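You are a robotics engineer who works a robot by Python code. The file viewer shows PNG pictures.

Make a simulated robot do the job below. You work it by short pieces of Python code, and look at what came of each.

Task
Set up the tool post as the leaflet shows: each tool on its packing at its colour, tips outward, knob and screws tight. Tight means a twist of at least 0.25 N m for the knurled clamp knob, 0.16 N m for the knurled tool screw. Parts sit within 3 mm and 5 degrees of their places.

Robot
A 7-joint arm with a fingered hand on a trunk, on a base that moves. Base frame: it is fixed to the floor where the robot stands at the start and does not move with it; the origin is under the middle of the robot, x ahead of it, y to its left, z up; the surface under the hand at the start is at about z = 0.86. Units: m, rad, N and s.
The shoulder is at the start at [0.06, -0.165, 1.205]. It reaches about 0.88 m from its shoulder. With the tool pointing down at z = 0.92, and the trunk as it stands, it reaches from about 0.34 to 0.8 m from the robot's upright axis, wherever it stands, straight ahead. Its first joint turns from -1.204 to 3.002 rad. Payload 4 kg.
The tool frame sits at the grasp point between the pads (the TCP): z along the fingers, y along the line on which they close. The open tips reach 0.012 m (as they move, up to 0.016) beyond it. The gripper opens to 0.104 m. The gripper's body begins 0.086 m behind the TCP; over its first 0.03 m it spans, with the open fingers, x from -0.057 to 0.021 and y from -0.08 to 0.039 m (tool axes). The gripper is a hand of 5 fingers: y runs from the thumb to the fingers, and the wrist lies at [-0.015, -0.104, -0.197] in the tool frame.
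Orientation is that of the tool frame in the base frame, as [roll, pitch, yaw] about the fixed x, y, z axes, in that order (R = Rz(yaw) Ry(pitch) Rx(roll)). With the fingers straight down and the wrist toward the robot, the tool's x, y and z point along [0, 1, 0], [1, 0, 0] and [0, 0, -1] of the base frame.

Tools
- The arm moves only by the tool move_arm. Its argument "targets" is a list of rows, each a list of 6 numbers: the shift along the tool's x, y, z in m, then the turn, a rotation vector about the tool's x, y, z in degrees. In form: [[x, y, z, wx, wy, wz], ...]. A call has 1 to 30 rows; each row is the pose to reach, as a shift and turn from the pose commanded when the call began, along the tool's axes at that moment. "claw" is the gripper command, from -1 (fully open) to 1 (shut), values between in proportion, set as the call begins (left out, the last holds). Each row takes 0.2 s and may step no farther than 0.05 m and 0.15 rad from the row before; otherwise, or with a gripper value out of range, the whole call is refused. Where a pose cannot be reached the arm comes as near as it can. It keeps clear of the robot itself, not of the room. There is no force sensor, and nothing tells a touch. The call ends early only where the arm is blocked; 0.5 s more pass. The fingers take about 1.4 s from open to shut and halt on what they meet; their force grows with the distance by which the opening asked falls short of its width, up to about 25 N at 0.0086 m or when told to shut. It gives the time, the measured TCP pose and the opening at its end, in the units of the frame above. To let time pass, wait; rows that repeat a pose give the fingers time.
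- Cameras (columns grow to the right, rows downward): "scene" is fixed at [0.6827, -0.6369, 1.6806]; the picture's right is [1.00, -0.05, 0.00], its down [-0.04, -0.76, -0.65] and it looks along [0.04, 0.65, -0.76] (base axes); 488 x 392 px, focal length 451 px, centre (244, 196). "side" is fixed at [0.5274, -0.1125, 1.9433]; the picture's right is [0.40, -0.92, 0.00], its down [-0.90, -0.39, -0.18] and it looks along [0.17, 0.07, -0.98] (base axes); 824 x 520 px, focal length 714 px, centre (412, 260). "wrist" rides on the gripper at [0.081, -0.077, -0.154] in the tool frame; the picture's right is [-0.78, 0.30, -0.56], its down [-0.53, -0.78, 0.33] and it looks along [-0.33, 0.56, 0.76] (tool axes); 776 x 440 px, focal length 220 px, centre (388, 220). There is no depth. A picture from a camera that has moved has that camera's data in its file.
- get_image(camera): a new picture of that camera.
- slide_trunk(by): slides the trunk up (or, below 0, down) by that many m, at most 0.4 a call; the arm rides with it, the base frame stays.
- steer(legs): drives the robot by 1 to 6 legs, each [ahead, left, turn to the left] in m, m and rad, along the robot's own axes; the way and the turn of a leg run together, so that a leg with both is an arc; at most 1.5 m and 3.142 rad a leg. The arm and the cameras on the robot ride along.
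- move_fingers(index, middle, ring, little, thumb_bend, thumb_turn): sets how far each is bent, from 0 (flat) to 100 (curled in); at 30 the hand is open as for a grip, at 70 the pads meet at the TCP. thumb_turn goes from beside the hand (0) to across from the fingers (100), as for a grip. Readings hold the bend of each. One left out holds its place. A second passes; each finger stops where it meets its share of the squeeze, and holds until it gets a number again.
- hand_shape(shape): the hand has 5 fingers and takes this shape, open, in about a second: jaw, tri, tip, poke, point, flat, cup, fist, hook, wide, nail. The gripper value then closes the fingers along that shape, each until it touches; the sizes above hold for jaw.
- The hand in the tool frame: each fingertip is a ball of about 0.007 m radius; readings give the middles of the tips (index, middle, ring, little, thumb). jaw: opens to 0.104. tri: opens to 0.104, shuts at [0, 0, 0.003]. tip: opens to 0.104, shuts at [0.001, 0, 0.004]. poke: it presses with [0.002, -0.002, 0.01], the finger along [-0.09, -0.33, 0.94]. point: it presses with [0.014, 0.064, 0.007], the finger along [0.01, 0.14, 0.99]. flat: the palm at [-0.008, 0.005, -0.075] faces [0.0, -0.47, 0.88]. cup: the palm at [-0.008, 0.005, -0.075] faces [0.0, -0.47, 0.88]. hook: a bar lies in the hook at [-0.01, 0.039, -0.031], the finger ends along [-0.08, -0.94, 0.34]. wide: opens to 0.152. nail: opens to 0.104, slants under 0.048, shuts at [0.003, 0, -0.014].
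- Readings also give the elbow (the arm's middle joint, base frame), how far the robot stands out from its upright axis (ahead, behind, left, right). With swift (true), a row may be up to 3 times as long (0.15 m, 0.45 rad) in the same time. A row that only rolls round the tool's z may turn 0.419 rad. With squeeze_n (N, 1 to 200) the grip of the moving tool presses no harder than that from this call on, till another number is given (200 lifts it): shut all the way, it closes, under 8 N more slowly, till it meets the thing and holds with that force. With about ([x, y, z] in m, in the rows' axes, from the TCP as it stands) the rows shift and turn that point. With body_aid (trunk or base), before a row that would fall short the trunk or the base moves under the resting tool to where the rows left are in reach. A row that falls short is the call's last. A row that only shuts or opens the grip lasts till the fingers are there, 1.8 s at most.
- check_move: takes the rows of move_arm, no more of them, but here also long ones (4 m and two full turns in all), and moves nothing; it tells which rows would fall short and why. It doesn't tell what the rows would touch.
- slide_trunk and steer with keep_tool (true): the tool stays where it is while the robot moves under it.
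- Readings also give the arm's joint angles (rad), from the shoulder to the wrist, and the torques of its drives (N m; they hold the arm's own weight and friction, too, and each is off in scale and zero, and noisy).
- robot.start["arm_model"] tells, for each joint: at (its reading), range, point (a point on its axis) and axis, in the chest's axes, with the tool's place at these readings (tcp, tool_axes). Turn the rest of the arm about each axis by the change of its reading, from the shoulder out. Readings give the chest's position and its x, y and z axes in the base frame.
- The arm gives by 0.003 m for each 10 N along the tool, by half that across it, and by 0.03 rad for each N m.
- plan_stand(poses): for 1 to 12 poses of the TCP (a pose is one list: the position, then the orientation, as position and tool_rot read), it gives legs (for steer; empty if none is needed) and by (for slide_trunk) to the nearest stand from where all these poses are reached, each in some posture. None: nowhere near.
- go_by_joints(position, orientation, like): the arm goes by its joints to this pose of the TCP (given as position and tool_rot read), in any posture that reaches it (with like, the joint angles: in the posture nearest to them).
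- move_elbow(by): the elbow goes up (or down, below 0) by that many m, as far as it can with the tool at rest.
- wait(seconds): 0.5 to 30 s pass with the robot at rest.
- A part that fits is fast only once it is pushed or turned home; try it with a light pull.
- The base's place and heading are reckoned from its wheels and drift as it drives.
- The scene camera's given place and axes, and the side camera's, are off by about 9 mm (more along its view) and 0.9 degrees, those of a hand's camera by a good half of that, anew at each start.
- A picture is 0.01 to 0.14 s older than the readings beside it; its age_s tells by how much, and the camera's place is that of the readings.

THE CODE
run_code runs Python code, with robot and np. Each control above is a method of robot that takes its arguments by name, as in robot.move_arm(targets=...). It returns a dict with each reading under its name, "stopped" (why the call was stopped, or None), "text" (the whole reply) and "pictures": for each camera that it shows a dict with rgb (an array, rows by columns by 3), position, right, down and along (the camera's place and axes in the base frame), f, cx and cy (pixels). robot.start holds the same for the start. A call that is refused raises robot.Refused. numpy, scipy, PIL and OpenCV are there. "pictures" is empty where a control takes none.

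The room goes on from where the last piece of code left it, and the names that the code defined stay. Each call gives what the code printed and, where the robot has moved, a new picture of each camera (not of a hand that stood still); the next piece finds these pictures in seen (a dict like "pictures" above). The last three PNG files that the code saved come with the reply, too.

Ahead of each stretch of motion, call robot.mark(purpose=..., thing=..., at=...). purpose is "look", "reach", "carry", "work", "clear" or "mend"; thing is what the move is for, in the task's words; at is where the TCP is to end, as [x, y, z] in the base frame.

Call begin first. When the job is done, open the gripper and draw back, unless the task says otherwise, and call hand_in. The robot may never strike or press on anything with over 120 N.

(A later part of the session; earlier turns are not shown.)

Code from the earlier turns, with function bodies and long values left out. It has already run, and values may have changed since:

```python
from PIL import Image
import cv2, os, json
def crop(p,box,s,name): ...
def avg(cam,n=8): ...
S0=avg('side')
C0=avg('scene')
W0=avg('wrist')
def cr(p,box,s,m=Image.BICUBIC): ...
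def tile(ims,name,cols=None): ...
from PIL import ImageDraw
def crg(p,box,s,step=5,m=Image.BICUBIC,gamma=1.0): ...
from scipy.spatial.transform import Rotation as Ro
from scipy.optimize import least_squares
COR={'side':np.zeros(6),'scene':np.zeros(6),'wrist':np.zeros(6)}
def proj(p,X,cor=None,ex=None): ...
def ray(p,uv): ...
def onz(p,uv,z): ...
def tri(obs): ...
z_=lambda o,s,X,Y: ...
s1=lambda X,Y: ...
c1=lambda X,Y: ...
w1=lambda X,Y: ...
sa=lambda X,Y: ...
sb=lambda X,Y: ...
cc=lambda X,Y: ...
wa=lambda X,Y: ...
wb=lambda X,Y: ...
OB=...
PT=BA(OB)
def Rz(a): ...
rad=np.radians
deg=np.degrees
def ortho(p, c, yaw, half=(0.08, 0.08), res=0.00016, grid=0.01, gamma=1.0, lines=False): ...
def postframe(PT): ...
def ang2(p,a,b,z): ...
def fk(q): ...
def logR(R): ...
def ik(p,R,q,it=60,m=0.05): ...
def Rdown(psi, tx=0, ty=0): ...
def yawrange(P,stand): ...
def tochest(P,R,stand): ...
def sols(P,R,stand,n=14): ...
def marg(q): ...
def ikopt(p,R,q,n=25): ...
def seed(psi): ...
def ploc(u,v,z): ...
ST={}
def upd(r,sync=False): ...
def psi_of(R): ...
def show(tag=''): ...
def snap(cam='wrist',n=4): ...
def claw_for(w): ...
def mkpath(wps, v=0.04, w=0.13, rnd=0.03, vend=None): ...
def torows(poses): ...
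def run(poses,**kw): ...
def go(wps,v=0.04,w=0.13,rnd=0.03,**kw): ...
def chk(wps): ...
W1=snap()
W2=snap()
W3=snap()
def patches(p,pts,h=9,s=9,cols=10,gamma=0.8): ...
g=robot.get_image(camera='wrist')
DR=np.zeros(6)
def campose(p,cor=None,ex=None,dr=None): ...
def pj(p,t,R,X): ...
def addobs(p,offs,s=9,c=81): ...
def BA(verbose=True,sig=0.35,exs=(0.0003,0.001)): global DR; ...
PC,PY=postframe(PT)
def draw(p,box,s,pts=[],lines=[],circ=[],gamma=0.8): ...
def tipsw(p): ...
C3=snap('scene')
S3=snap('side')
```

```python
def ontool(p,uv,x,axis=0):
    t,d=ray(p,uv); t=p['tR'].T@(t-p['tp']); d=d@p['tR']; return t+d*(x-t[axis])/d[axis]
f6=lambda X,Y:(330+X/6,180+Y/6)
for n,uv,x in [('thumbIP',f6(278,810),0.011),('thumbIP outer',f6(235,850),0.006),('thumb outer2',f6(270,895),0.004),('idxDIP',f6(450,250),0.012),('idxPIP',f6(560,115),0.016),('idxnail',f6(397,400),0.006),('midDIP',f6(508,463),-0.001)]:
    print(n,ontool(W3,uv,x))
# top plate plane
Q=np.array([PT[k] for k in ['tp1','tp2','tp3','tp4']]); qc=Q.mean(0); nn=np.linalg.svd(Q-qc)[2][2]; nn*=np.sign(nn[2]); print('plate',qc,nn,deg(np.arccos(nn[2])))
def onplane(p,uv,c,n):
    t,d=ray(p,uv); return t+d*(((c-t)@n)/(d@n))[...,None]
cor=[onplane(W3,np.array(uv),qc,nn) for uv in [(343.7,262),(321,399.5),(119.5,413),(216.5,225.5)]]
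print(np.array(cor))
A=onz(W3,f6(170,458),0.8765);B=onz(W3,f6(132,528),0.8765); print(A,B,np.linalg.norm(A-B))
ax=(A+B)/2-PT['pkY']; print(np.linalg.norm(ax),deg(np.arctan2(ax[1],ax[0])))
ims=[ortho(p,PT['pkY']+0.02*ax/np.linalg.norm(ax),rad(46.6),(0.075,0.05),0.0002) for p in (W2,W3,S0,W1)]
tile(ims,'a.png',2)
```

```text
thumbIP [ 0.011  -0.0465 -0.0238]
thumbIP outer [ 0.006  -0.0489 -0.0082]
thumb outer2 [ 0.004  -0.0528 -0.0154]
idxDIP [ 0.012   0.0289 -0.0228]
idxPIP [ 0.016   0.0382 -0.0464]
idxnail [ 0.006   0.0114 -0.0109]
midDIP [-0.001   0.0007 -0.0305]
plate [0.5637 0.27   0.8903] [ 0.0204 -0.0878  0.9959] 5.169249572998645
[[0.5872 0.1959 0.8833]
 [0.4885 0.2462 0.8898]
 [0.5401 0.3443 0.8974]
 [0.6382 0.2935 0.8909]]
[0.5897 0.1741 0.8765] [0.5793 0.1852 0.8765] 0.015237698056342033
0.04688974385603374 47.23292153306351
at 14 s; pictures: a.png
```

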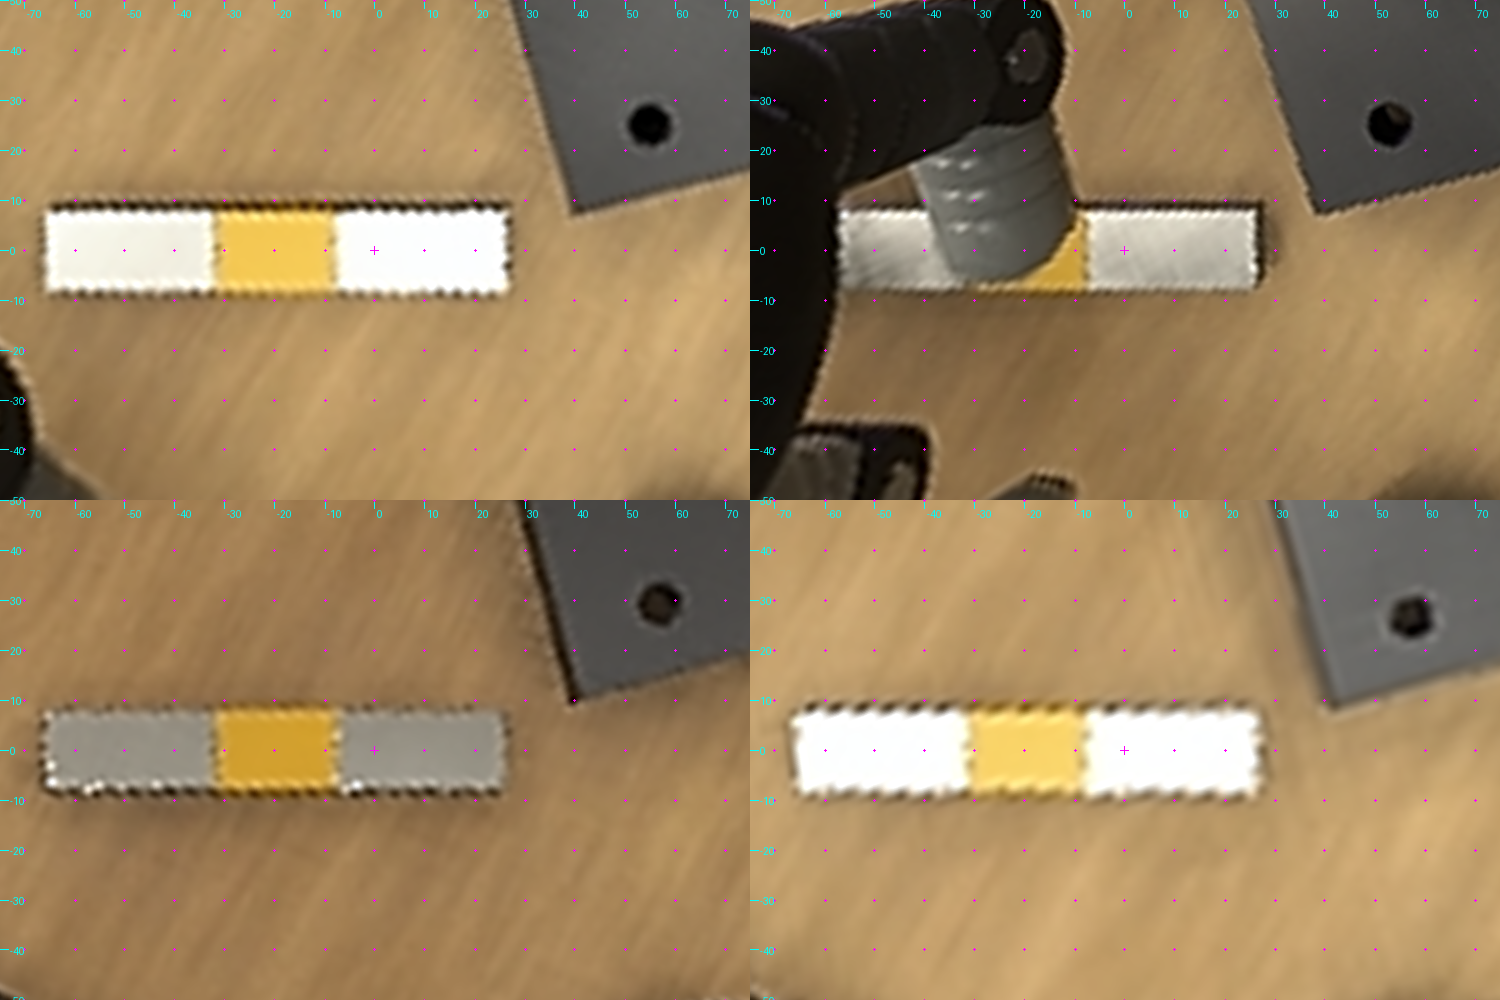

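```python
def hv(a): return np.array([np.cos(rad(a)),np.sin(rad(a)),0])
def xy(P,z): return np.array([P[0],P[1],z])
def at_tip(P,R,off): return np.array(P)-R@np.array(off)
def brief():
    r=ST['r']; print('   tips',r['fingertips'][0],r['fingertips'][4],'bend',r['bend'],'tq',r['joint torques'])
R=Rdown(46.6-90); pp=PT['pkY']+0.037*hv(46.6)
tgt=at_tip(xy(pp,0.878),R,[0.002,-0.0007,0])
go([(xy(tgt,0.905),R),(tgt,R)],v=0.025); show(); brief()
W4=snap()
draw(W4,(330,180,490,340),6,circ=[(X,0.007) for X in tipsw(W4)[[0,4]]],pts=[W4['tp']],gamma=0.6,lines=[[PT['pkY']+a*0.046*hv(46.6)+b*0.008*hv(136.6) for a,b in [(1,1),(1,-1),(-1,-1),(-1,1),(1,1)]]]).save('a.png')
```

```text
t 15.6 p [0.5764 0.17   0.8773] psi -43.6 err mm [-0.8 -0.2 -0.7] deg [-0.26  0.06  0.19] w 0.0285 stop None q [1.611, 0.281, -2.007, 1.543, -1.848, 1.712, -0.506]
   tips [0.002, 0.0207, -0.0136] [0.0022, -0.0221, -0.0144] bend [71.0, 93.0, 95.0, 96.0, 50.0, 100.0] tq [15.89, 1.63, 6.39, -0.84, -0.01, 0.46, 0.03]
at 16 s; pictures: scene, wrist, side, a.png
```

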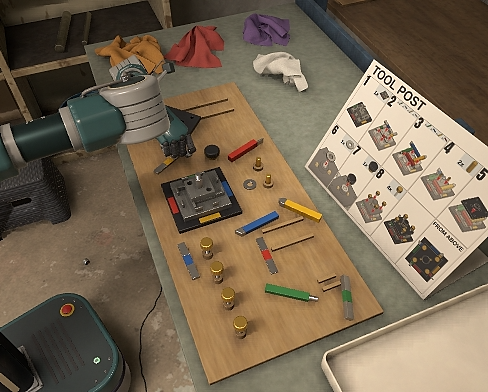

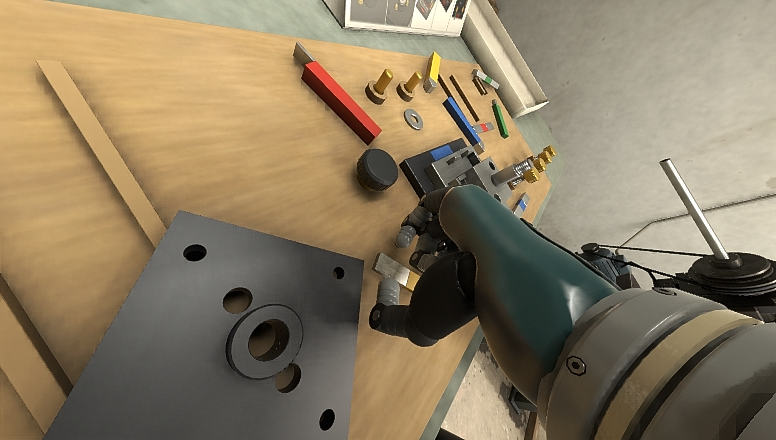

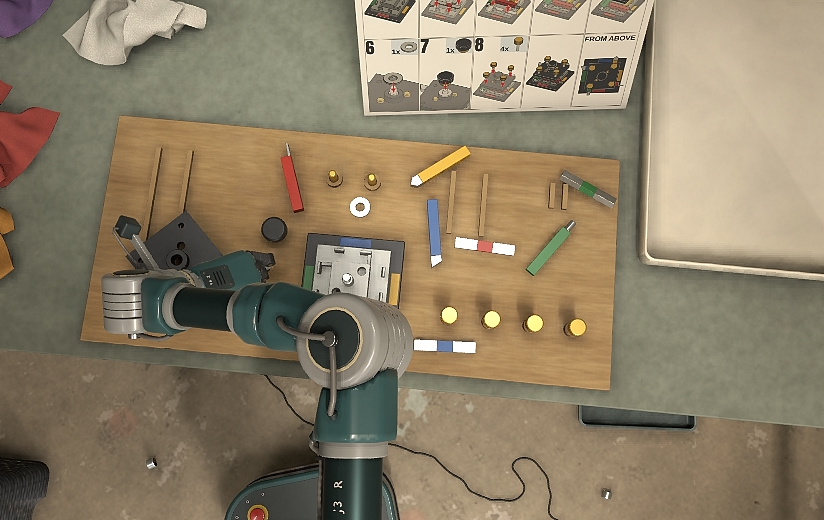

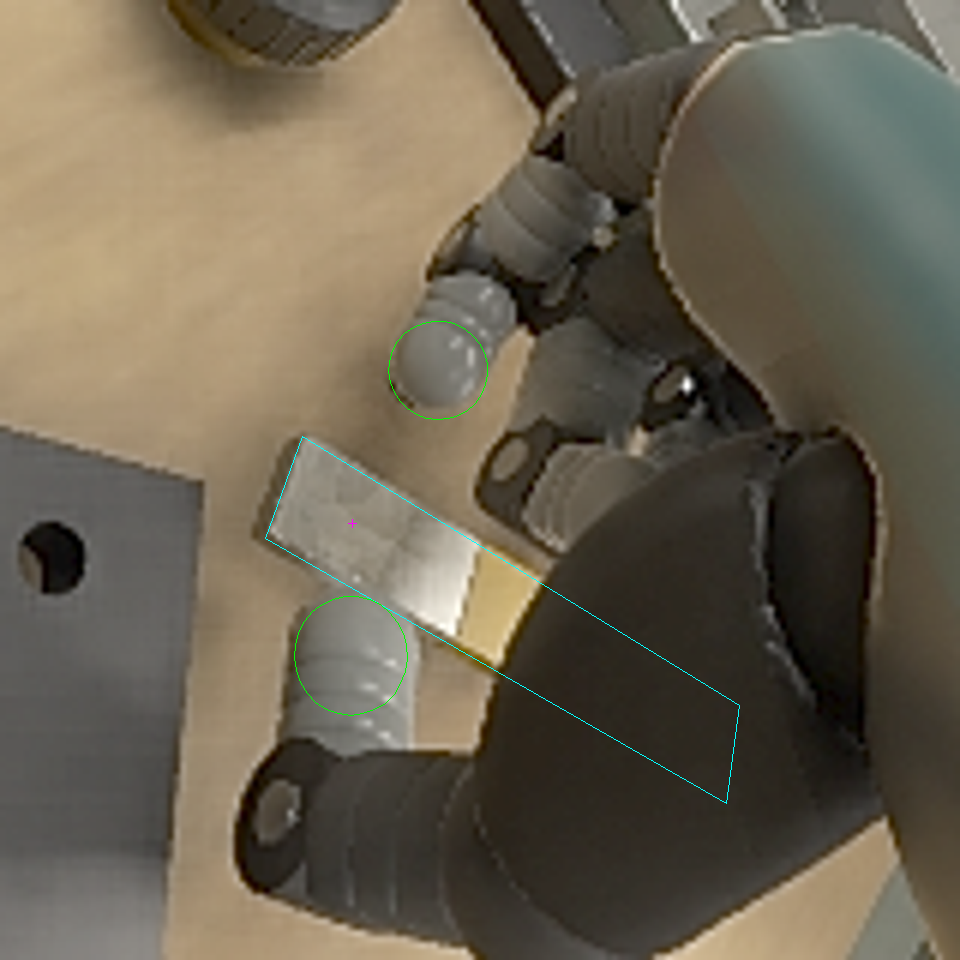

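```python
Rt=Ro.from_euler('xyz',robot.start['tool_rot']).as_matrix(); pw=robot.start['pictures']['wrist']
print(Rt.T@(pw['position']-np.array(robot.start['position'])), (Rt.T@np.array([pw['right'],pw['down'],pw['along']]).T))
HE_t=Rt.T@(pw['position']-np.array(robot.start['position'])); U,_,Vt=np.linalg.svd(Rt.T@np.array([pw['right'],pw['down'],pw['along']]).T); HE_R=U@Vt
def settool(p):
    campose(p); p['tR']=p['_R']@HE_R.T; p['tp']=np.array(p['position'])-p['tR']@HE_t
for p in (W1,W2,W3,W4): a=p['tp'].copy(); settool(p); print(a,p['tp'])
def snap(cam='wrist',n=4):
    p=avg(cam,n); p['name']=cam; p['tp']=ST['p'].copy(); p['tR']=ST['R'].copy(); p['tips']=np.array(ST['r']['fingertips'])
    if cam=='wrist': settool(p)
    return p
def now():
    p=dict(robot.get_image(camera='wrist')['pictures']['wrist']); p['name']='wrist'; settool(p); ST['p'],ST['R']=p['tp'],p['tR']; return p
def dmove(d,**kw): return run([(ST['cp']+np.array(d,float),ST['cR'])],**kw)
for z in (0.871,0.868,0.865,0.862):
    run([(xy(ST['cp'],z),ST['cR'])]); now(); show(); brief()
    if ST['p'][2]-ST['cp'][2]>0.0012: break
```

```text
[ 0.0812 -0.0768 -0.1519] [[-0.7762 -0.5343 -0.3345]
 [ 0.2951 -0.7769  0.5562]
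 [-0.5571  0.333   0.7608]]
[0.5639 0.125  1.1952] [0.5633 0.1253 1.197 ]
[0.569  0.1839 1.0584] [0.5678 0.183  1.0624]
[0.5708 0.1828 0.9414] [0.5693 0.1839 0.9418]
[0.5764 0.17   0.8773] [0.5764 0.1702 0.8801]
 t 16.3 p [0.5756 0.1697 0.8727] psi -43.6 err mm [-1.6 -0.5  1.7] deg [-0.08  0.15  0.18] w 0.0285 stop None q [1.597, 0.278, -2.014, 1.534, -1.857, 1.702, -0.501]
   tips [0.002, 0.0207, -0.0136] [0.0022, -0.0221, -0.0144] bend [71.0, 93.0, 95.0, 96.0, 50.0, 100.0] tq [16.35, 1.26, 7.13, -0.8, -0.04, 0.5, 0.01]
at 16 s; pictures: scene, wrist, side
```

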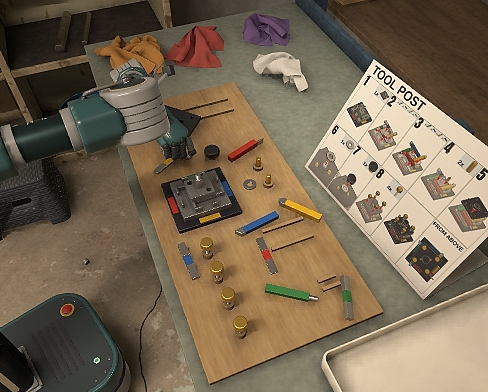

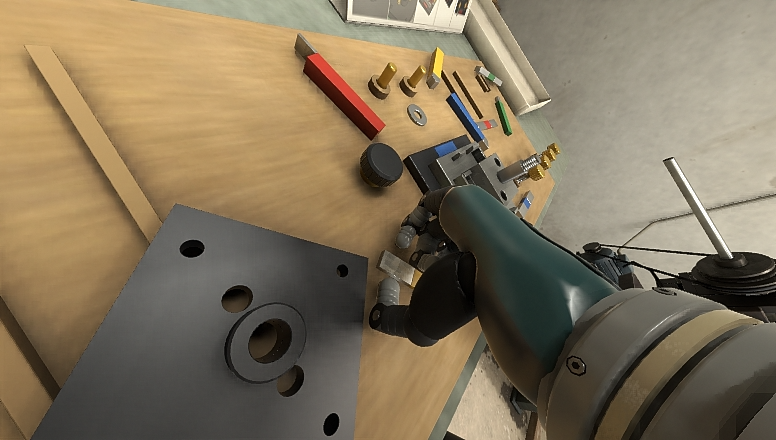

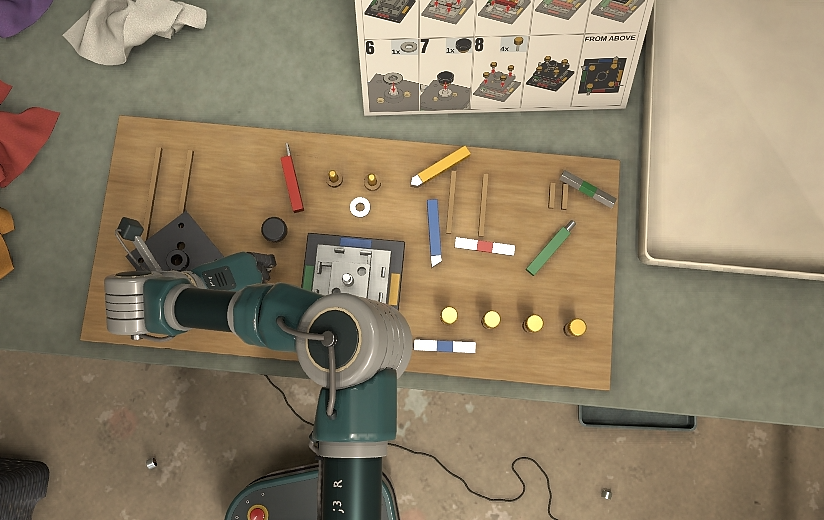

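```python
PAIRS=[(np.array(robot.start['position']),Rt,W0)]
for p,pos,rot in [(W1,[0.5639,0.125,1.1952],[-3.14,-0.002,2.154]),(W3,[0.5708,0.1828,0.9414],[-3.139,0.003,0.837])]: PAIRS.append((np.array(pos),Ro.from_euler('xyz',rot).as_matrix(),p))
def now():
    p=dict(robot.get_image(camera='wrist')['pictures']['wrist']); p['name']='wrist'; settool(p)
    r=ST['r']; PAIRS.append((np.array(r['position']),Ro.from_euler('xyz',r['tool_rot']).as_matrix(),{'position':p['position'],'_R':p['_R']}))
    p['tips']=np.array(r['fingertips']); ST['p'],ST['R']=p['tp'],p['tR']; return p
def hestat():
    T=np.array([R.T@(p['position']-a) for a,R,p in PAIRS]); V=np.array([logR(R.T@p['_R']@HE_R.T) for a,R,p in PAIRS]); return T,V
HE_t=np.array([0.081,-0.077,-0.154])
now(); show()
for z in (0.868,0.865,0.862):
    run([(xy(ST['cp'],z),ST['cR'])]); now(); show(); brief()
    if ST['p'][2]-ST['cp'][2]>0.0008: break
print(hestat())
```

```text
t 16.3 p [0.5759 0.1697 0.8706] psi -43.6 err mm [-1.4 -0.5 -0.4] deg [-0.08  0.15  0.18] w 0.0285 stop None q [1.597, 0.278, -2.014, 1.534, -1.857, 1.702, -0.501]
 t 16.9 p [0.5752 0.1713 0.869 ] psi -43.6 err mm [-2.   1.1  1. ] deg [-0.14  0.13  0.21] w 0.0285 stop None q [1.593, 0.276, -2.016, 1.531, -1.859, 1.698, -0.503]
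   tips [0.002, 0.0207, -0.0136] [0.0022, -0.0221, -0.0144] bend [71.0, 93.0, 95.0, 96.0, 50.0, 100.0] tq [15.57, 1.07, 7.12, -0.5, -0.06, 0.51, -0.02]
(array([[ 0.0812, -0.0768, -0.1519],
       [ 0.0818, -0.0769, -0.1539],
       [ 0.0805, -0.0786, -0.1525],
       [ 0.0793, -0.0761, -0.1548],
       [ 0.08  , -0.0784, -0.1549]]), array([[ 0.    , -0.    ,  0.    ],
       [ 0.0019,  0.0004,  0.0006],
       [ 0.0013,  0.0019, -0.0023],
       [ 0.0033,  0.0017, -0.0001],
       [ 0.0021,  0.0013,  0.0003]]))
at 17 s; pictures: scene, wrist, side
```

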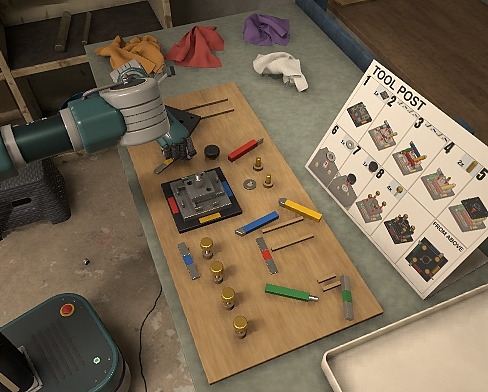

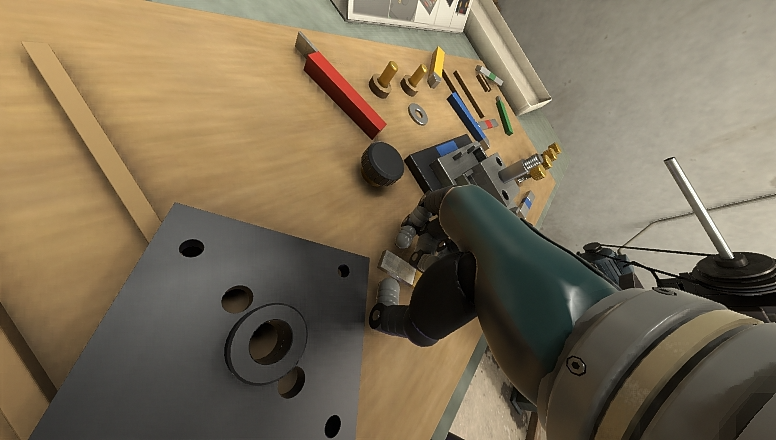

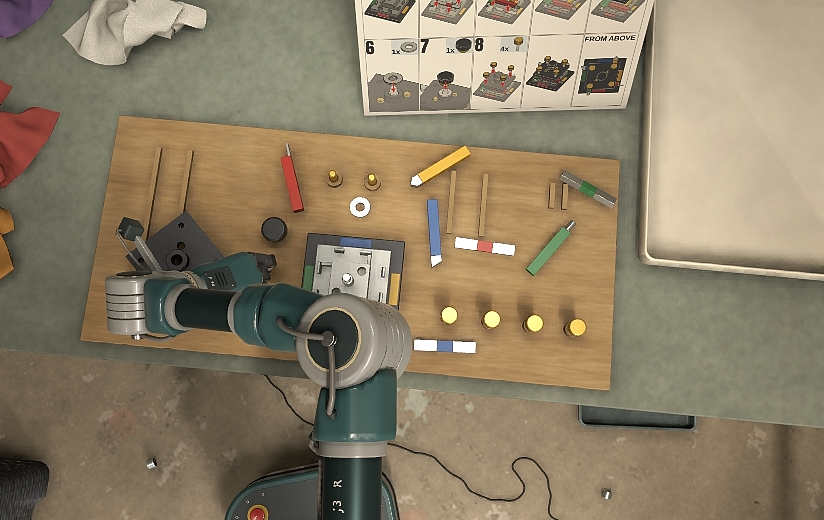

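```python
import matplotlib
HANDPOLY=np.array([(340,330),(345,290),(380,200),(425,178),(475,176),(540,220),(620,278),(700,290),(776,310),(776,440),(525,440),(510,385),(470,345),(420,360),(345,365)])
def handmask(p):
    m=np.ones(p['rgb'].shape[:2],np.uint8); cv2.fillPoly(m,[HANDPOLY],0); return m
ZB=0.872
def woodmask(p):
    a=cv2.GaussianBlur(p['rgb'],(0,0),0.7).astype(float)+1; rg=a[...,0]/a[...,1]; gb=a[...,1]/a[...,2]
    m=((rg>1.13)&(rg<1.45)&(gb>1.2)&(gb<1.9)&(a[...,0]>90)).astype(np.uint8)
    g=cv2.GaussianBlur(a.mean(2),(0,0),0.8); e=np.hypot(cv2.Sobel(g,cv2.CV_64F,1,0),cv2.Sobel(g,cv2.CV_64F,0,1))/8
    m[e>6]=0
    if p['name']=='wrist': m&=handmask(p)
    return cv2.erode(m,np.ones((7,7),np.uint8),borderValue=0)
def hp(p,s1=0.8,s2=4):
    g=np.log(p['rgb'].astype(float).mean(2)+5); m=cv2.dilate(woodmask(p),np.ones((5,5),np.uint8)).astype(float)
    b=lambda s:cv2.GaussianBlur(g*m,(0,0),s)/(cv2.GaussianBlur(m,(0,0),s)+1e-6)
    return (b(s1)-b(s2)).astype(np.float32)
from scipy.ndimage import map_coordinates
def inboard(X):
    q=(X-PC)@Rz(PY); return (q[:,0]>-0.11)&(q[:,0]<0.23)&(q[:,1]>-0.39)&(q[:,1]<0.385)
def vo(pa,pb,z=None):
    z=ZB if z is None else z
    m=woodmask(pa); vv,uu=np.nonzero(m[::2,::2]); uv=np.c_[uu*2+0.5,vv*2+0.5]; X=onz(pa,uv,z); ta,_=campose(pa)
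    k=inboard(X)&(np.linalg.norm(X-ta,axis=1)<0.42); X=X[k]; uv=uv[k]; mb=woodmask(pb); ex=pb.get('ex',np.zeros(6)).copy()
    for s1,s2 in ((2,7),(0.8,4)):
        A=hp(pa,s1,s2)[(uv[:,1]).astype(int),(uv[:,0]).astype(int)]; B=hp(pb,s1,s2)
        u=proj(pb,X,ex=ex); ok=map_coordinates(mb,[u[:,1]-0.5,u[:,0]-0.5],order=0)>0
        def f(e):
            u=proj(pb,X[ok],ex=e)-0.5; return np.r_[(map_coordinates(B,[u[:,1],u[:,0]],order=1)-A[ok])/0.01,e/np.repeat([0.001,0.002],3)]
        s=least_squares(f,ex,loss='soft_l1',x_scale=0.001,diff_step=None,jac=lambda e:np.array([(f(e+d)-f(e-d))/4e-4 for d in np.eye(6)*2e-4]).T,max_nfev=15); ex=s.x
    r=f(ex)[:-6]*0.01; pb['ex']=ex
    return ok.sum(),round(1-r.var()/(2*A[ok].var()),2)
def truetool(p):
    t,R=campose(p); c=COR['wrist']; R0=R@Ro.from_rotvec(c[3:]).as_matrix().T; t0=t-R0@c[:3]
    tR=R0@HE_R.T; return t0-tR@HE_t,tR
T,V=hestat(); HE_R=Ro.from_rotvec(V.mean(0)).as_matrix()@HE_R
W5=snap(); print(vo(W4,W5),W5['ex']*1000); print(truetool(W4)[0],truetool(W5)[0],(truetool(W5)[0]-truetool(W4)[0])*1000,deg(logR(truetool(W4)[1].T@truetool(W5)[1])))
```

```text
Traceback (most recent call last):
  File "code22", line 2, in <module>
    import matplotlib
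ModuleNotFoundError: No module named 'matplotlib'
at 17 s; pictures: none, as the robot has not moved
```

```python
HANDPOLY=np.array([(340,330),(345,290),(380,200),(425,178),(475,176),(540,220),(620,278),(700,290),(776,310),(776,440),(525,440),(510,385),(470,345),(420,360),(345,365)])
def handmask(p):
    m=np.ones(p['rgb'].shape[:2],np.uint8); cv2.fillPoly(m,[HANDPOLY],0); return m
ZB=0.872
def woodmask(p):
    a=cv2.GaussianBlur(p['rgb'],(0,0),0.7).astype(float)+1; rg=a[...,0]/a[...,1]; gb=a[...,1]/a[...,2]
    m=((rg>1.13)&(rg<1.45)&(gb>1.2)&(gb<1.9)&(a[...,0]>90)).astype(np.uint8)
    g=cv2.GaussianBlur(a.mean(2),(0,0),0.8); e=np.hypot(cv2.Sobel(g,cv2.CV_64F,1,0),cv2.Sobel(g,cv2.CV_64F,0,1))/8
    m[e>6]=0
    if p['name']=='wrist': m&=handmask(p)
    return cv2.erode(m,np.ones((7,7),np.uint8),borderValue=0)
def hp(p,s1=0.8,s2=4):
    g=np.log(p['rgb'].astype(float).mean(2)+5); m=cv2.dilate(woodmask(p),np.ones((5,5),np.uint8)).astype(float)
    b=lambda s:cv2.GaussianBlur(g*m,(0,0),s)/(cv2.GaussianBlur(m,(0,0),s)+1e-6)
    return (b(s1)-b(s2)).astype(np.float32)
from scipy.ndimage import map_coordinates
def inboard(X):
    q=(X-PC)@Rz(PY); return (q[:,0]>-0.11)&(q[:,0]<0.23)&(q[:,1]>-0.39)&(q[:,1]<0.385)
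def vo(pa,pb,z=None):
    z=ZB if z is None else z
    m=woodmask(pa); vv,uu=np.nonzero(m[::2,::2]); uv=np.c_[uu*2+0.5,vv*2+0.5]; X=onz(pa,uv,z); ta,_=campose(pa)
    k=inboard(X)&(np.linalg.norm(X-ta,axis=1)<0.42); X=X[k]; uv=uv[k]; mb=woodmask(pb); ex=pb.get('ex',np.zeros(6)).copy()
    for s1,s2 in ((2,7),(0.8,4)):
        A=hp(pa,s1,s2)[(uv[:,1]).astype(int),(uv[:,0]).astype(int)]; B=hp(pb,s1,s2)
        u=proj(pb,X,ex=ex); ok=map_coordinates(mb,[u[:,1]-0.5,u[:,0]-0.5],order=0)>0
        def f(e):
            u=proj(pb,X[ok],ex=e)-0.5; return np.r_[(map_coordinates(B,[u[:,1],u[:,0]],order=1)-A[ok])/0.01,e/np.repeat([0.001,0.002],3)]
        s=least_squares(f,ex,loss='soft_l1',x_scale=0.001,diff_step=None,jac=lambda e:np.array([(f(e+d)-f(e-d))/4e-4 for d in np.eye(6)*2e-4]).T,max_nfev=15); ex=s.x
    r=f(ex)[:-6]*0.01; pb['ex']=ex
    return ok.sum(),round(1-r.var()/(2*A[ok].var()),2)
def truetool(p):
    t,R=campose(p); c=COR['wrist']; R0=R@Ro.from_rotvec(c[3:]).as_matrix().T; t0=t-R0@c[:3]
    tR=R0@HE_R.T; return t0-tR@HE_t,tR
T,V=hestat(); HE_R=Ro.from_rotvec(V.mean(0)).as_matrix()@HE_R
W5=snap(); print(vo(W4,W5),W5['ex']*1000); print(truetool(W4)[0],truetool(W5)[0],(truetool(W5)[0]-truetool(W4)[0])*1000,deg(logR(truetool(W4)[1].T@truetool(W5)[1])))
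```

```text
(np.int64(19426), np.float64(0.91)) [ 0.1532 -1.49    1.4803 -0.9104  2.0171 -0.764 ]
[0.5767 0.1699 0.8782] [0.5766 0.1695 0.8689] [-0.1695 -0.3487 -9.3108] [ 0.0515  0.0064 -0.0094]
at 17 s; pictures: none, as the robot has not moved
```

```python
def rel(pa,pb):
    q=vo(pa,pb); a,Ra=truetool(pa); b,Rb=truetool(pb); print('  vo',q,'moved mm',np.round((b-a)*1000,2),'deg',np.round(deg(logR(Ra.T@Rb)),2),'now',b)
dmove([0,0,-0.003]); W6=snap(); rel(W5,W6); brief()
```

```text
vo (np.int64(21257), np.float64(0.89)) moved mm [-0.38  0.66 -3.23] deg [-0.01 -0.02  0.02] now [0.5762 0.1702 0.8657]
   tips [0.002, 0.0207, -0.0136] [0.0022, -0.0221, -0.0144] bend [71.0, 93.0, 95.0, 96.0, 50.0, 100.0] tq [15.09, 1.0, 6.94, -0.33, 0.1, 0.51, -0.09]
at 18 s; pictures: scene, wrist, side
```

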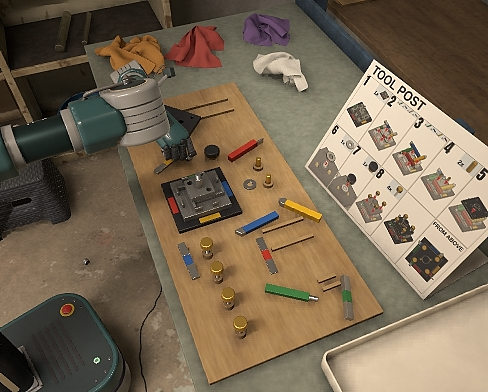

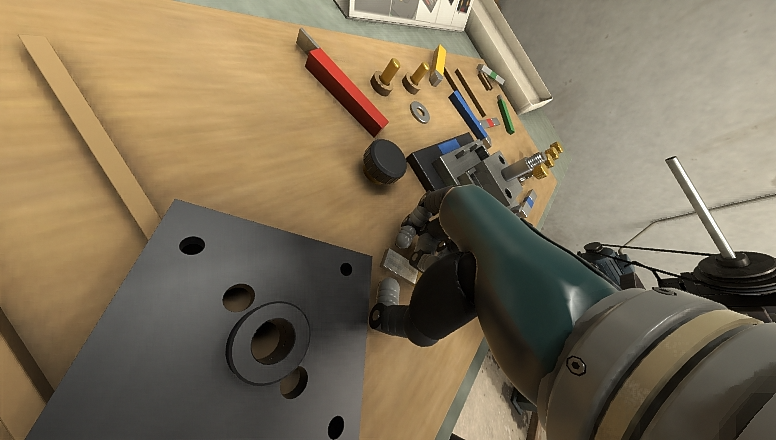

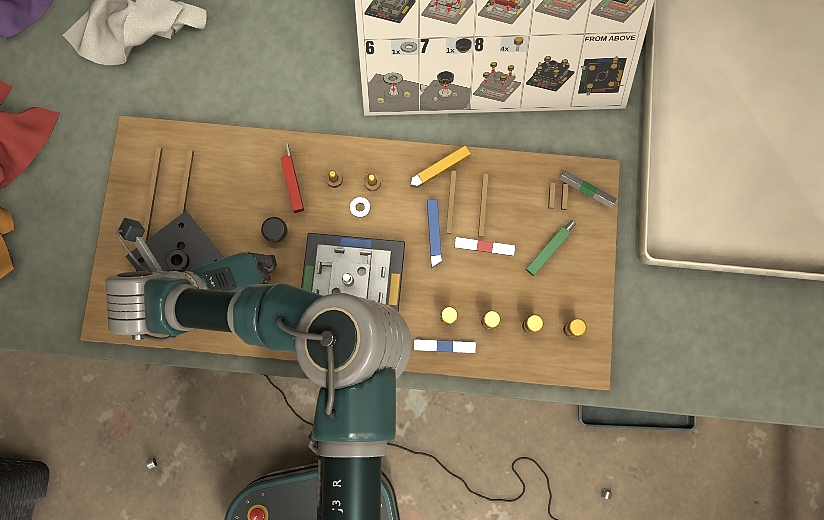

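```python
dmove([0,0,-0.003]); W7=snap(); rel(W6,W7); brief()
draw(W7,(345,215,435,335),8,circ=[(X,0.007) for X in tipsw(W7)[[0,4]]],gamma=0.6).save('a.png')
```

```text
vo (np.int64(21765), np.float64(0.96)) moved mm [ 0.18  0.02 -0.71] deg [0.02 0.07 0.01] now [0.5764 0.1702 0.8649]
   tips [0.002, 0.0207, -0.0136] [0.0022, -0.0221, -0.0144] bend [71.0, 93.0, 95.0, 96.0, 50.0, 100.0] tq [14.21, 0.48, 6.05, 0.0, 0.02, 0.13, 0.06]
at 18 s; pictures: scene, wrist, side, a.png
```

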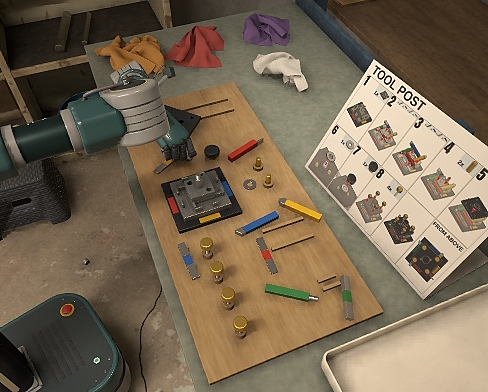

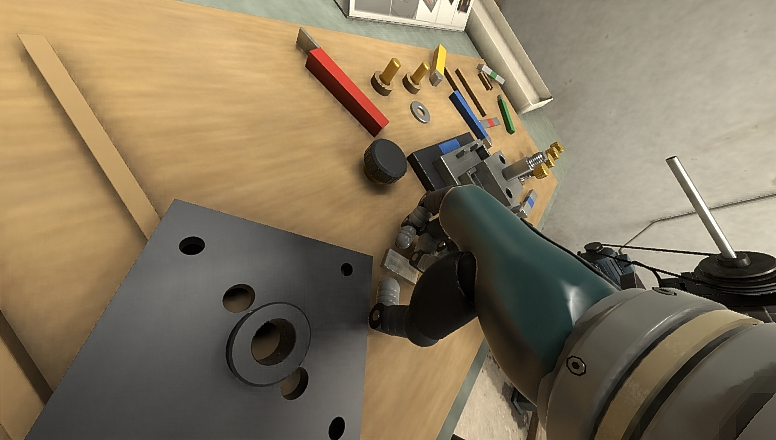

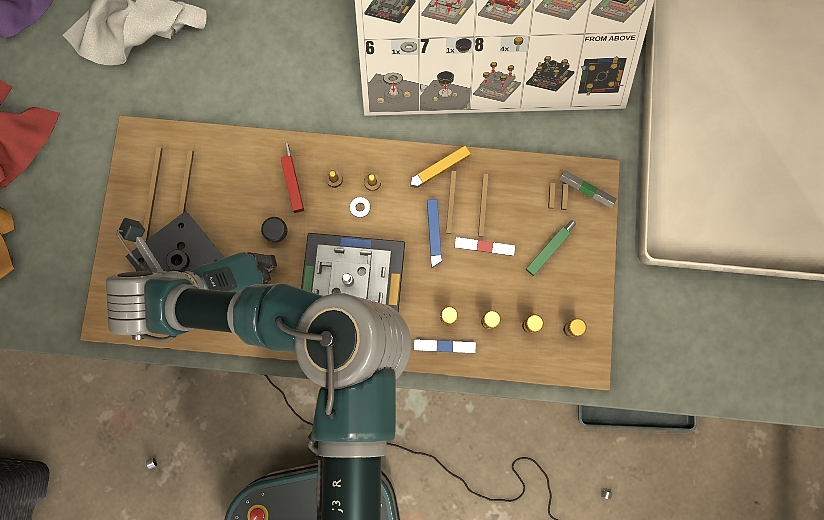

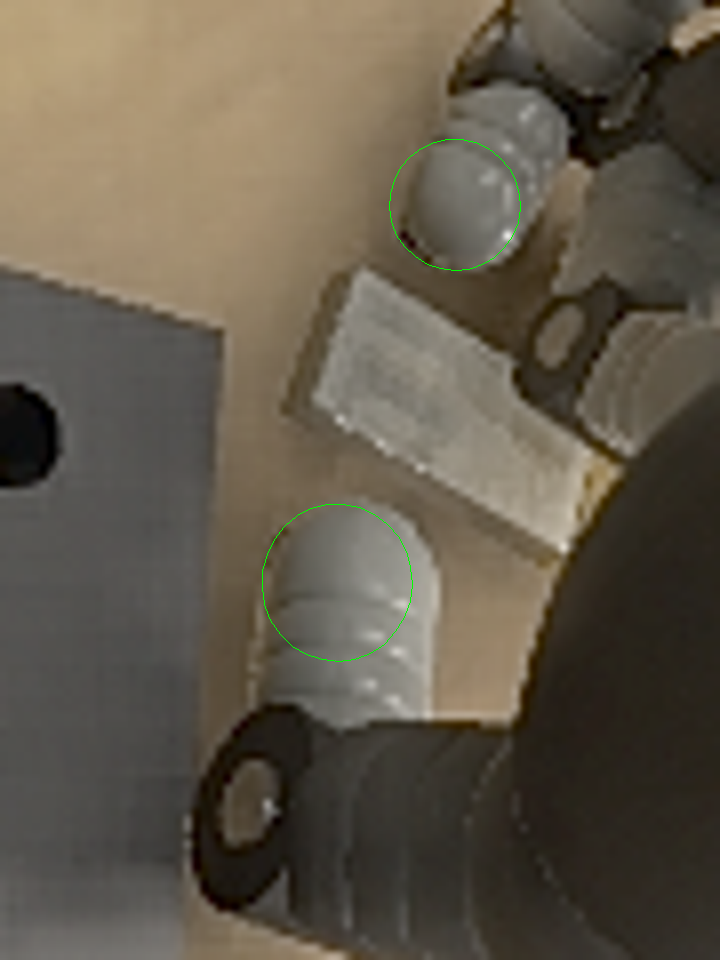

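```python
def grip(claw,**kw): return run([(ST['cp'],ST['cR'])],claw=claw,**kw)
grip(1.0,squeeze_n=12); show(); brief()
W8=snap(); rel(W7,W8)
robot.mark(purpose='carry',thing='yellow packing',at=list(ploc(0.061,-0.036,0.892)))
run([(ST['cp']+[0,0,0.008*k],ST['cR']) for k in (1,2)]); show(); brief()
W9=snap()
tile([draw(p,(345,215,435,335),8,circ=[(X,0.007) for X in tipsw(p)[[0,4]]],gamma=0.6) for p in (W8,W9)],'a.png')
```

```text
t 18.8 p [0.5777 0.1706 0.8641] psi -43.8 err mm [0.5 0.4 2.1] deg [-0.21  0.17  0.36] w 0.0195 stop None q [1.587, 0.271, -2.019, 1.522, -1.866, 1.693, -0.501]
   tips [0.0033, 0.0151, -0.0142] [0.0016, -0.0167, -0.0149] bend [73.0, 93.0, 95.0, 96.0, 50.0, 100.0] tq [13.54, 0.76, 6.97, -0.36, 0.16, 0.15, -0.06]
  vo (np.int64(21817), np.float64(0.96)) moved mm [ 0.45  0.11 -0.31] deg [-0.07  0.05  0.05] now [0.5768 0.1703 0.8646]
 t 19.7 p [0.5763 0.1714 0.8778] psi -43.5 err mm [-0.9  1.2 -0.2] deg [-0.26  0.06  0.13] w 0.0104 stop None q [1.609, 0.281, -2.007, 1.541, -1.848, 1.71, -0.508]
   tips [0.004, 0.012, -0.013] [0.0026, -0.0143, -0.0144] bend [74.0, 96.0, 98.0, 99.0, 50.0, 100.0] tq [15.92, 0.47, 7.19, -0.92, 0.03, 0.53, 0.02]
at 20 s; pictures: scene, wrist, side, a.png
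```

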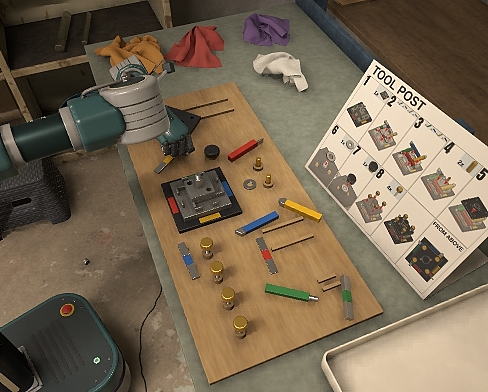

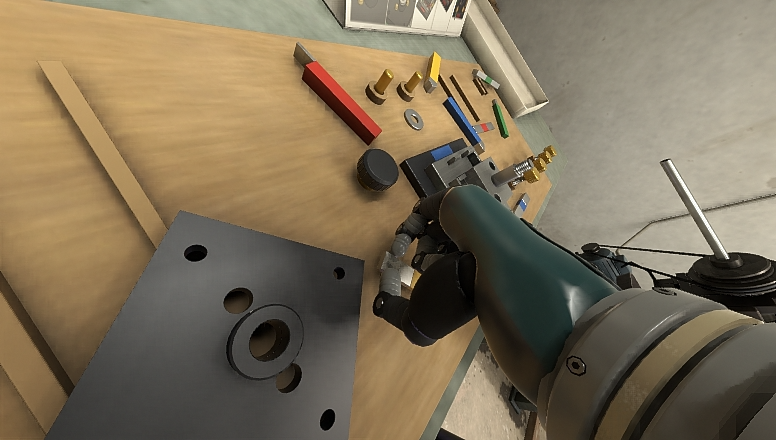

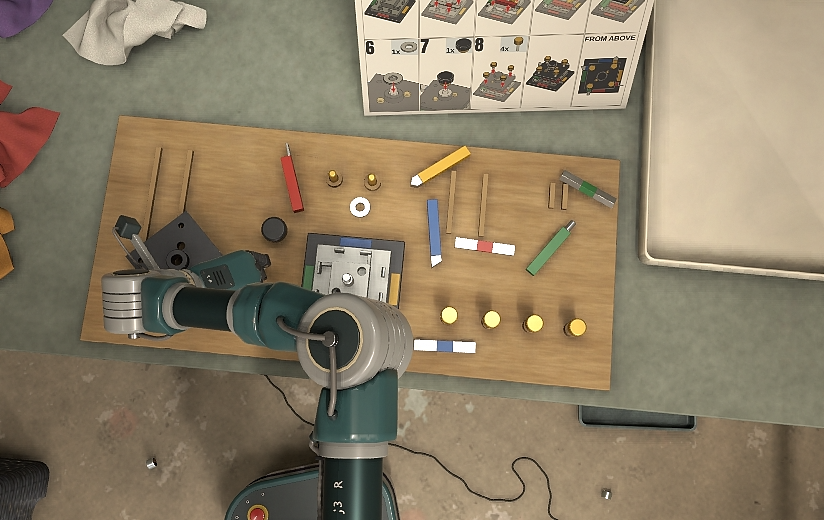

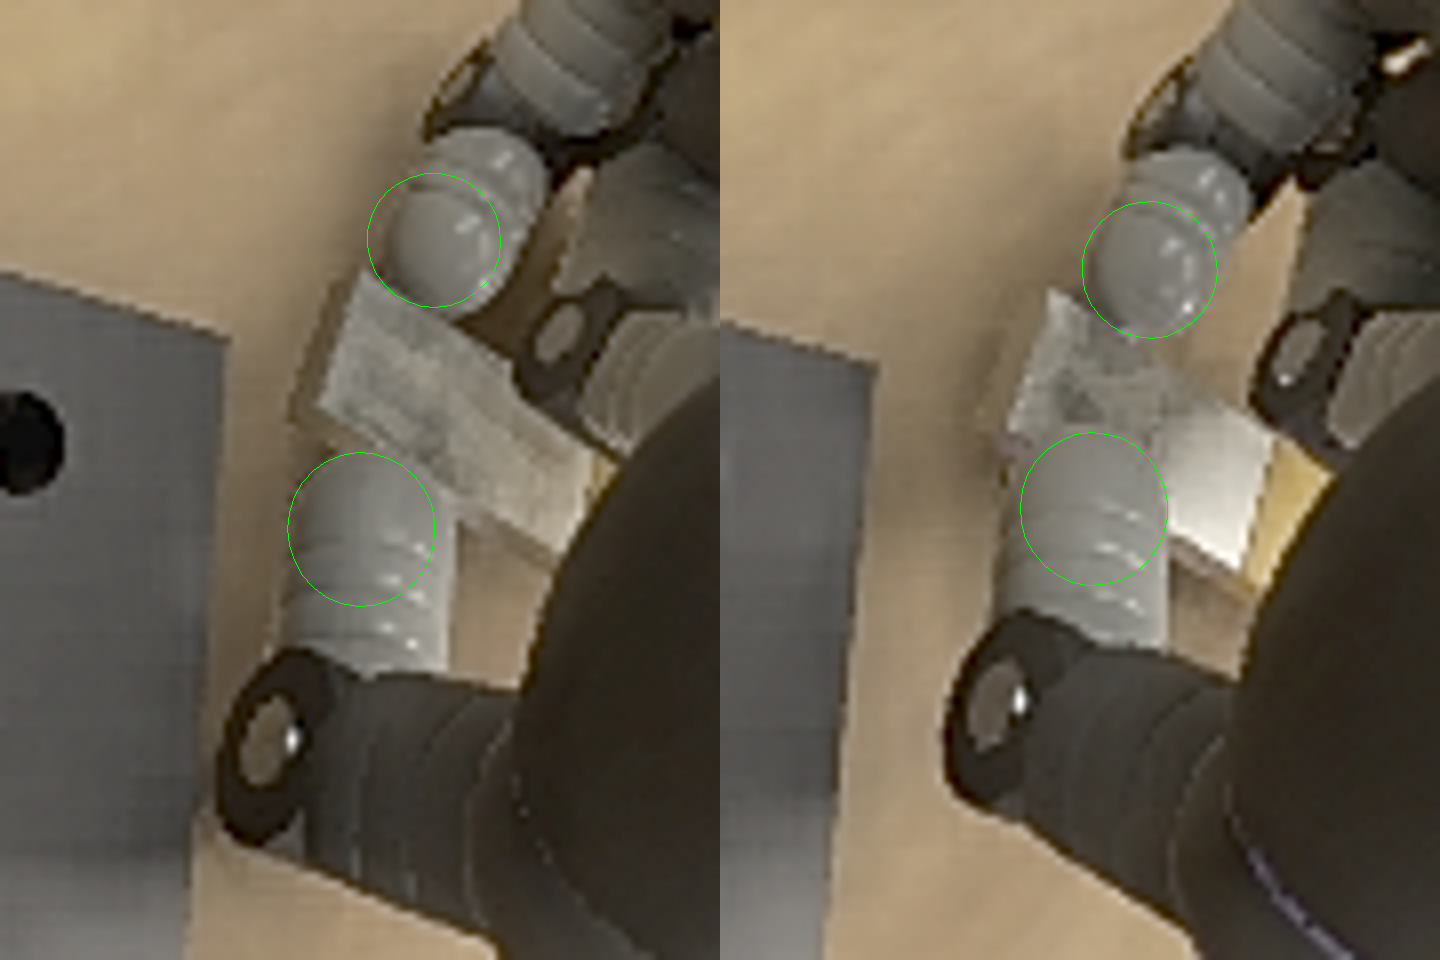

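```python
print(vo(W4,W9))
C9=snap('scene')
def fitpose(obs,c0,R0,prior=(0.01,0.3),lines=[]):
    def f(x):
        R=R0@Ro.from_rotvec(x[3:]).as_matrix(); c=c0+x[:3]
        r=[(proj(p,c+R@np.array(X))-uv)/0.4 for p,X,uv in obs]
        for p,A,B,uv in lines:
            a,b=proj(p,c+R@np.array(A)),proj(p,c+R@np.array(B)); t=(b-a)/np.linalg.norm(b-a); d=np.array(uv)-a; r.append([(t[0]*d[1]-t[1]*d[0])/0.4])
        return np.concatenate(r+[x/np.repeat(prior,3) if len(prior)==2 else x/np.array(prior)])
    s=least_squares(f,np.zeros(6),x_scale=0.001); x=s.x; sd=np.sqrt(np.diag(np.linalg.inv(s.jac.T@s.jac)))
    print('  res',np.round(s.fun[:-6]*0.4,1),'sd mm',np.round(sd[:3]*1000,1),'deg',np.round(deg(sd[3:]),1))
    return c0+x[:3],R0@Ro.from_rotvec(x[3:]).as_matrix()
def boxl(c,R,L,W,T,x0=None):
    # c: middle of the top face
    a,b=(-L/2,L/2) if x0 is None else (x0,x0+L)
    f=lambda x,y,z:c+R@[x,y,z]
    o=[[f(a,-W/2,z),f(b,-W/2,z),f(b,W/2,z),f(a,W/2,z),f(a,-W/2,z)] for z in (0,-T)]
    return o
def ypr(R): return np.round(deg(Ro.from_matrix(R).as_euler('ZYX')),2)
g8=lambda X,Y:(345+(X%720)/8,215+Y/8)
c,Rp=fitpose([(W9,[.046,-.008,0],g8(1052,288)),(W9,[.046,.008,0],g8(1006,432)),(W9,[.012,-.008,0],g8(1275,432)),(W9,[.012,.008,0],g8(1238,570))],PT['pkY']+[0,0,0.007],Rz(rad(46.6)))
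print(c,ypr(Rp))
tile([draw(C9,(145,135,200,185),14,lines=boxl(c,Rp,.092,.016,.005),gamma=0.6),draw(C0,(145,135,200,185),14,gamma=0.6)],'a.png')
```

```text
(np.int64(21489), np.float64(0.96))
  res [ 0.1  0.  -0.1 -0.  -0.1 -0.   0.1  0. ] sd mm [0.5 1.9 2.1] deg [1.9 1.5 0.7]
[0.5538 0.1439 0.8803] [49.2  -6.4  -3.15]
at 20 s; pictures: a.png
```

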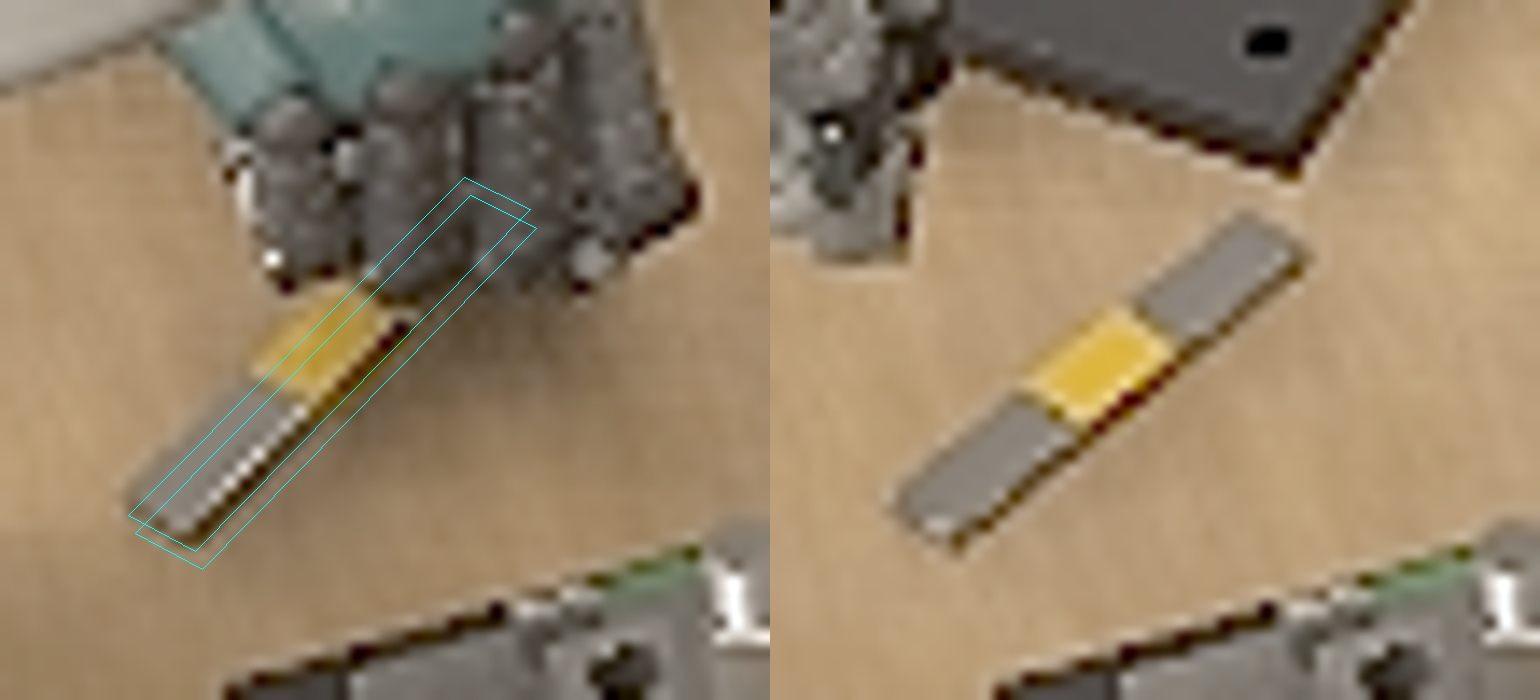

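```python
run([(ST['cp'],ST['cR']),(ST['cp']+[0,0,0.004],ST['cR']),(ST['cp']+[0,0,0.008],ST['cR'])],claw=1.0,squeeze_n=200); show(); brief()
W10=snap(); C10=snap('scene')
tile([draw(C10,(145,135,200,185),14,gamma=0.6),draw(W10,(345,215,435,315),7,gamma=0.6)],'a.png')
```

```text
t 20.8 p [0.5748 0.1712 0.8855] psi -43.5 err mm [-2.4  1.  -0.5] deg [-0.15  0.06  0.13] w 0.0084 stop None q [1.623, 0.284, -1.998, 1.553, -1.84, 1.723, -0.508]
   tips [0.0041, 0.0112, -0.0134] [0.0029, -0.0148, -0.0138] bend [74.0, 100.0, 100.0, 100.0, 50.0, 100.0] tq [16.13, 1.17, 7.25, -1.01, -0.05, 0.62, -0.03]
at 21 s; pictures: scene, wrist, side, a.png
```

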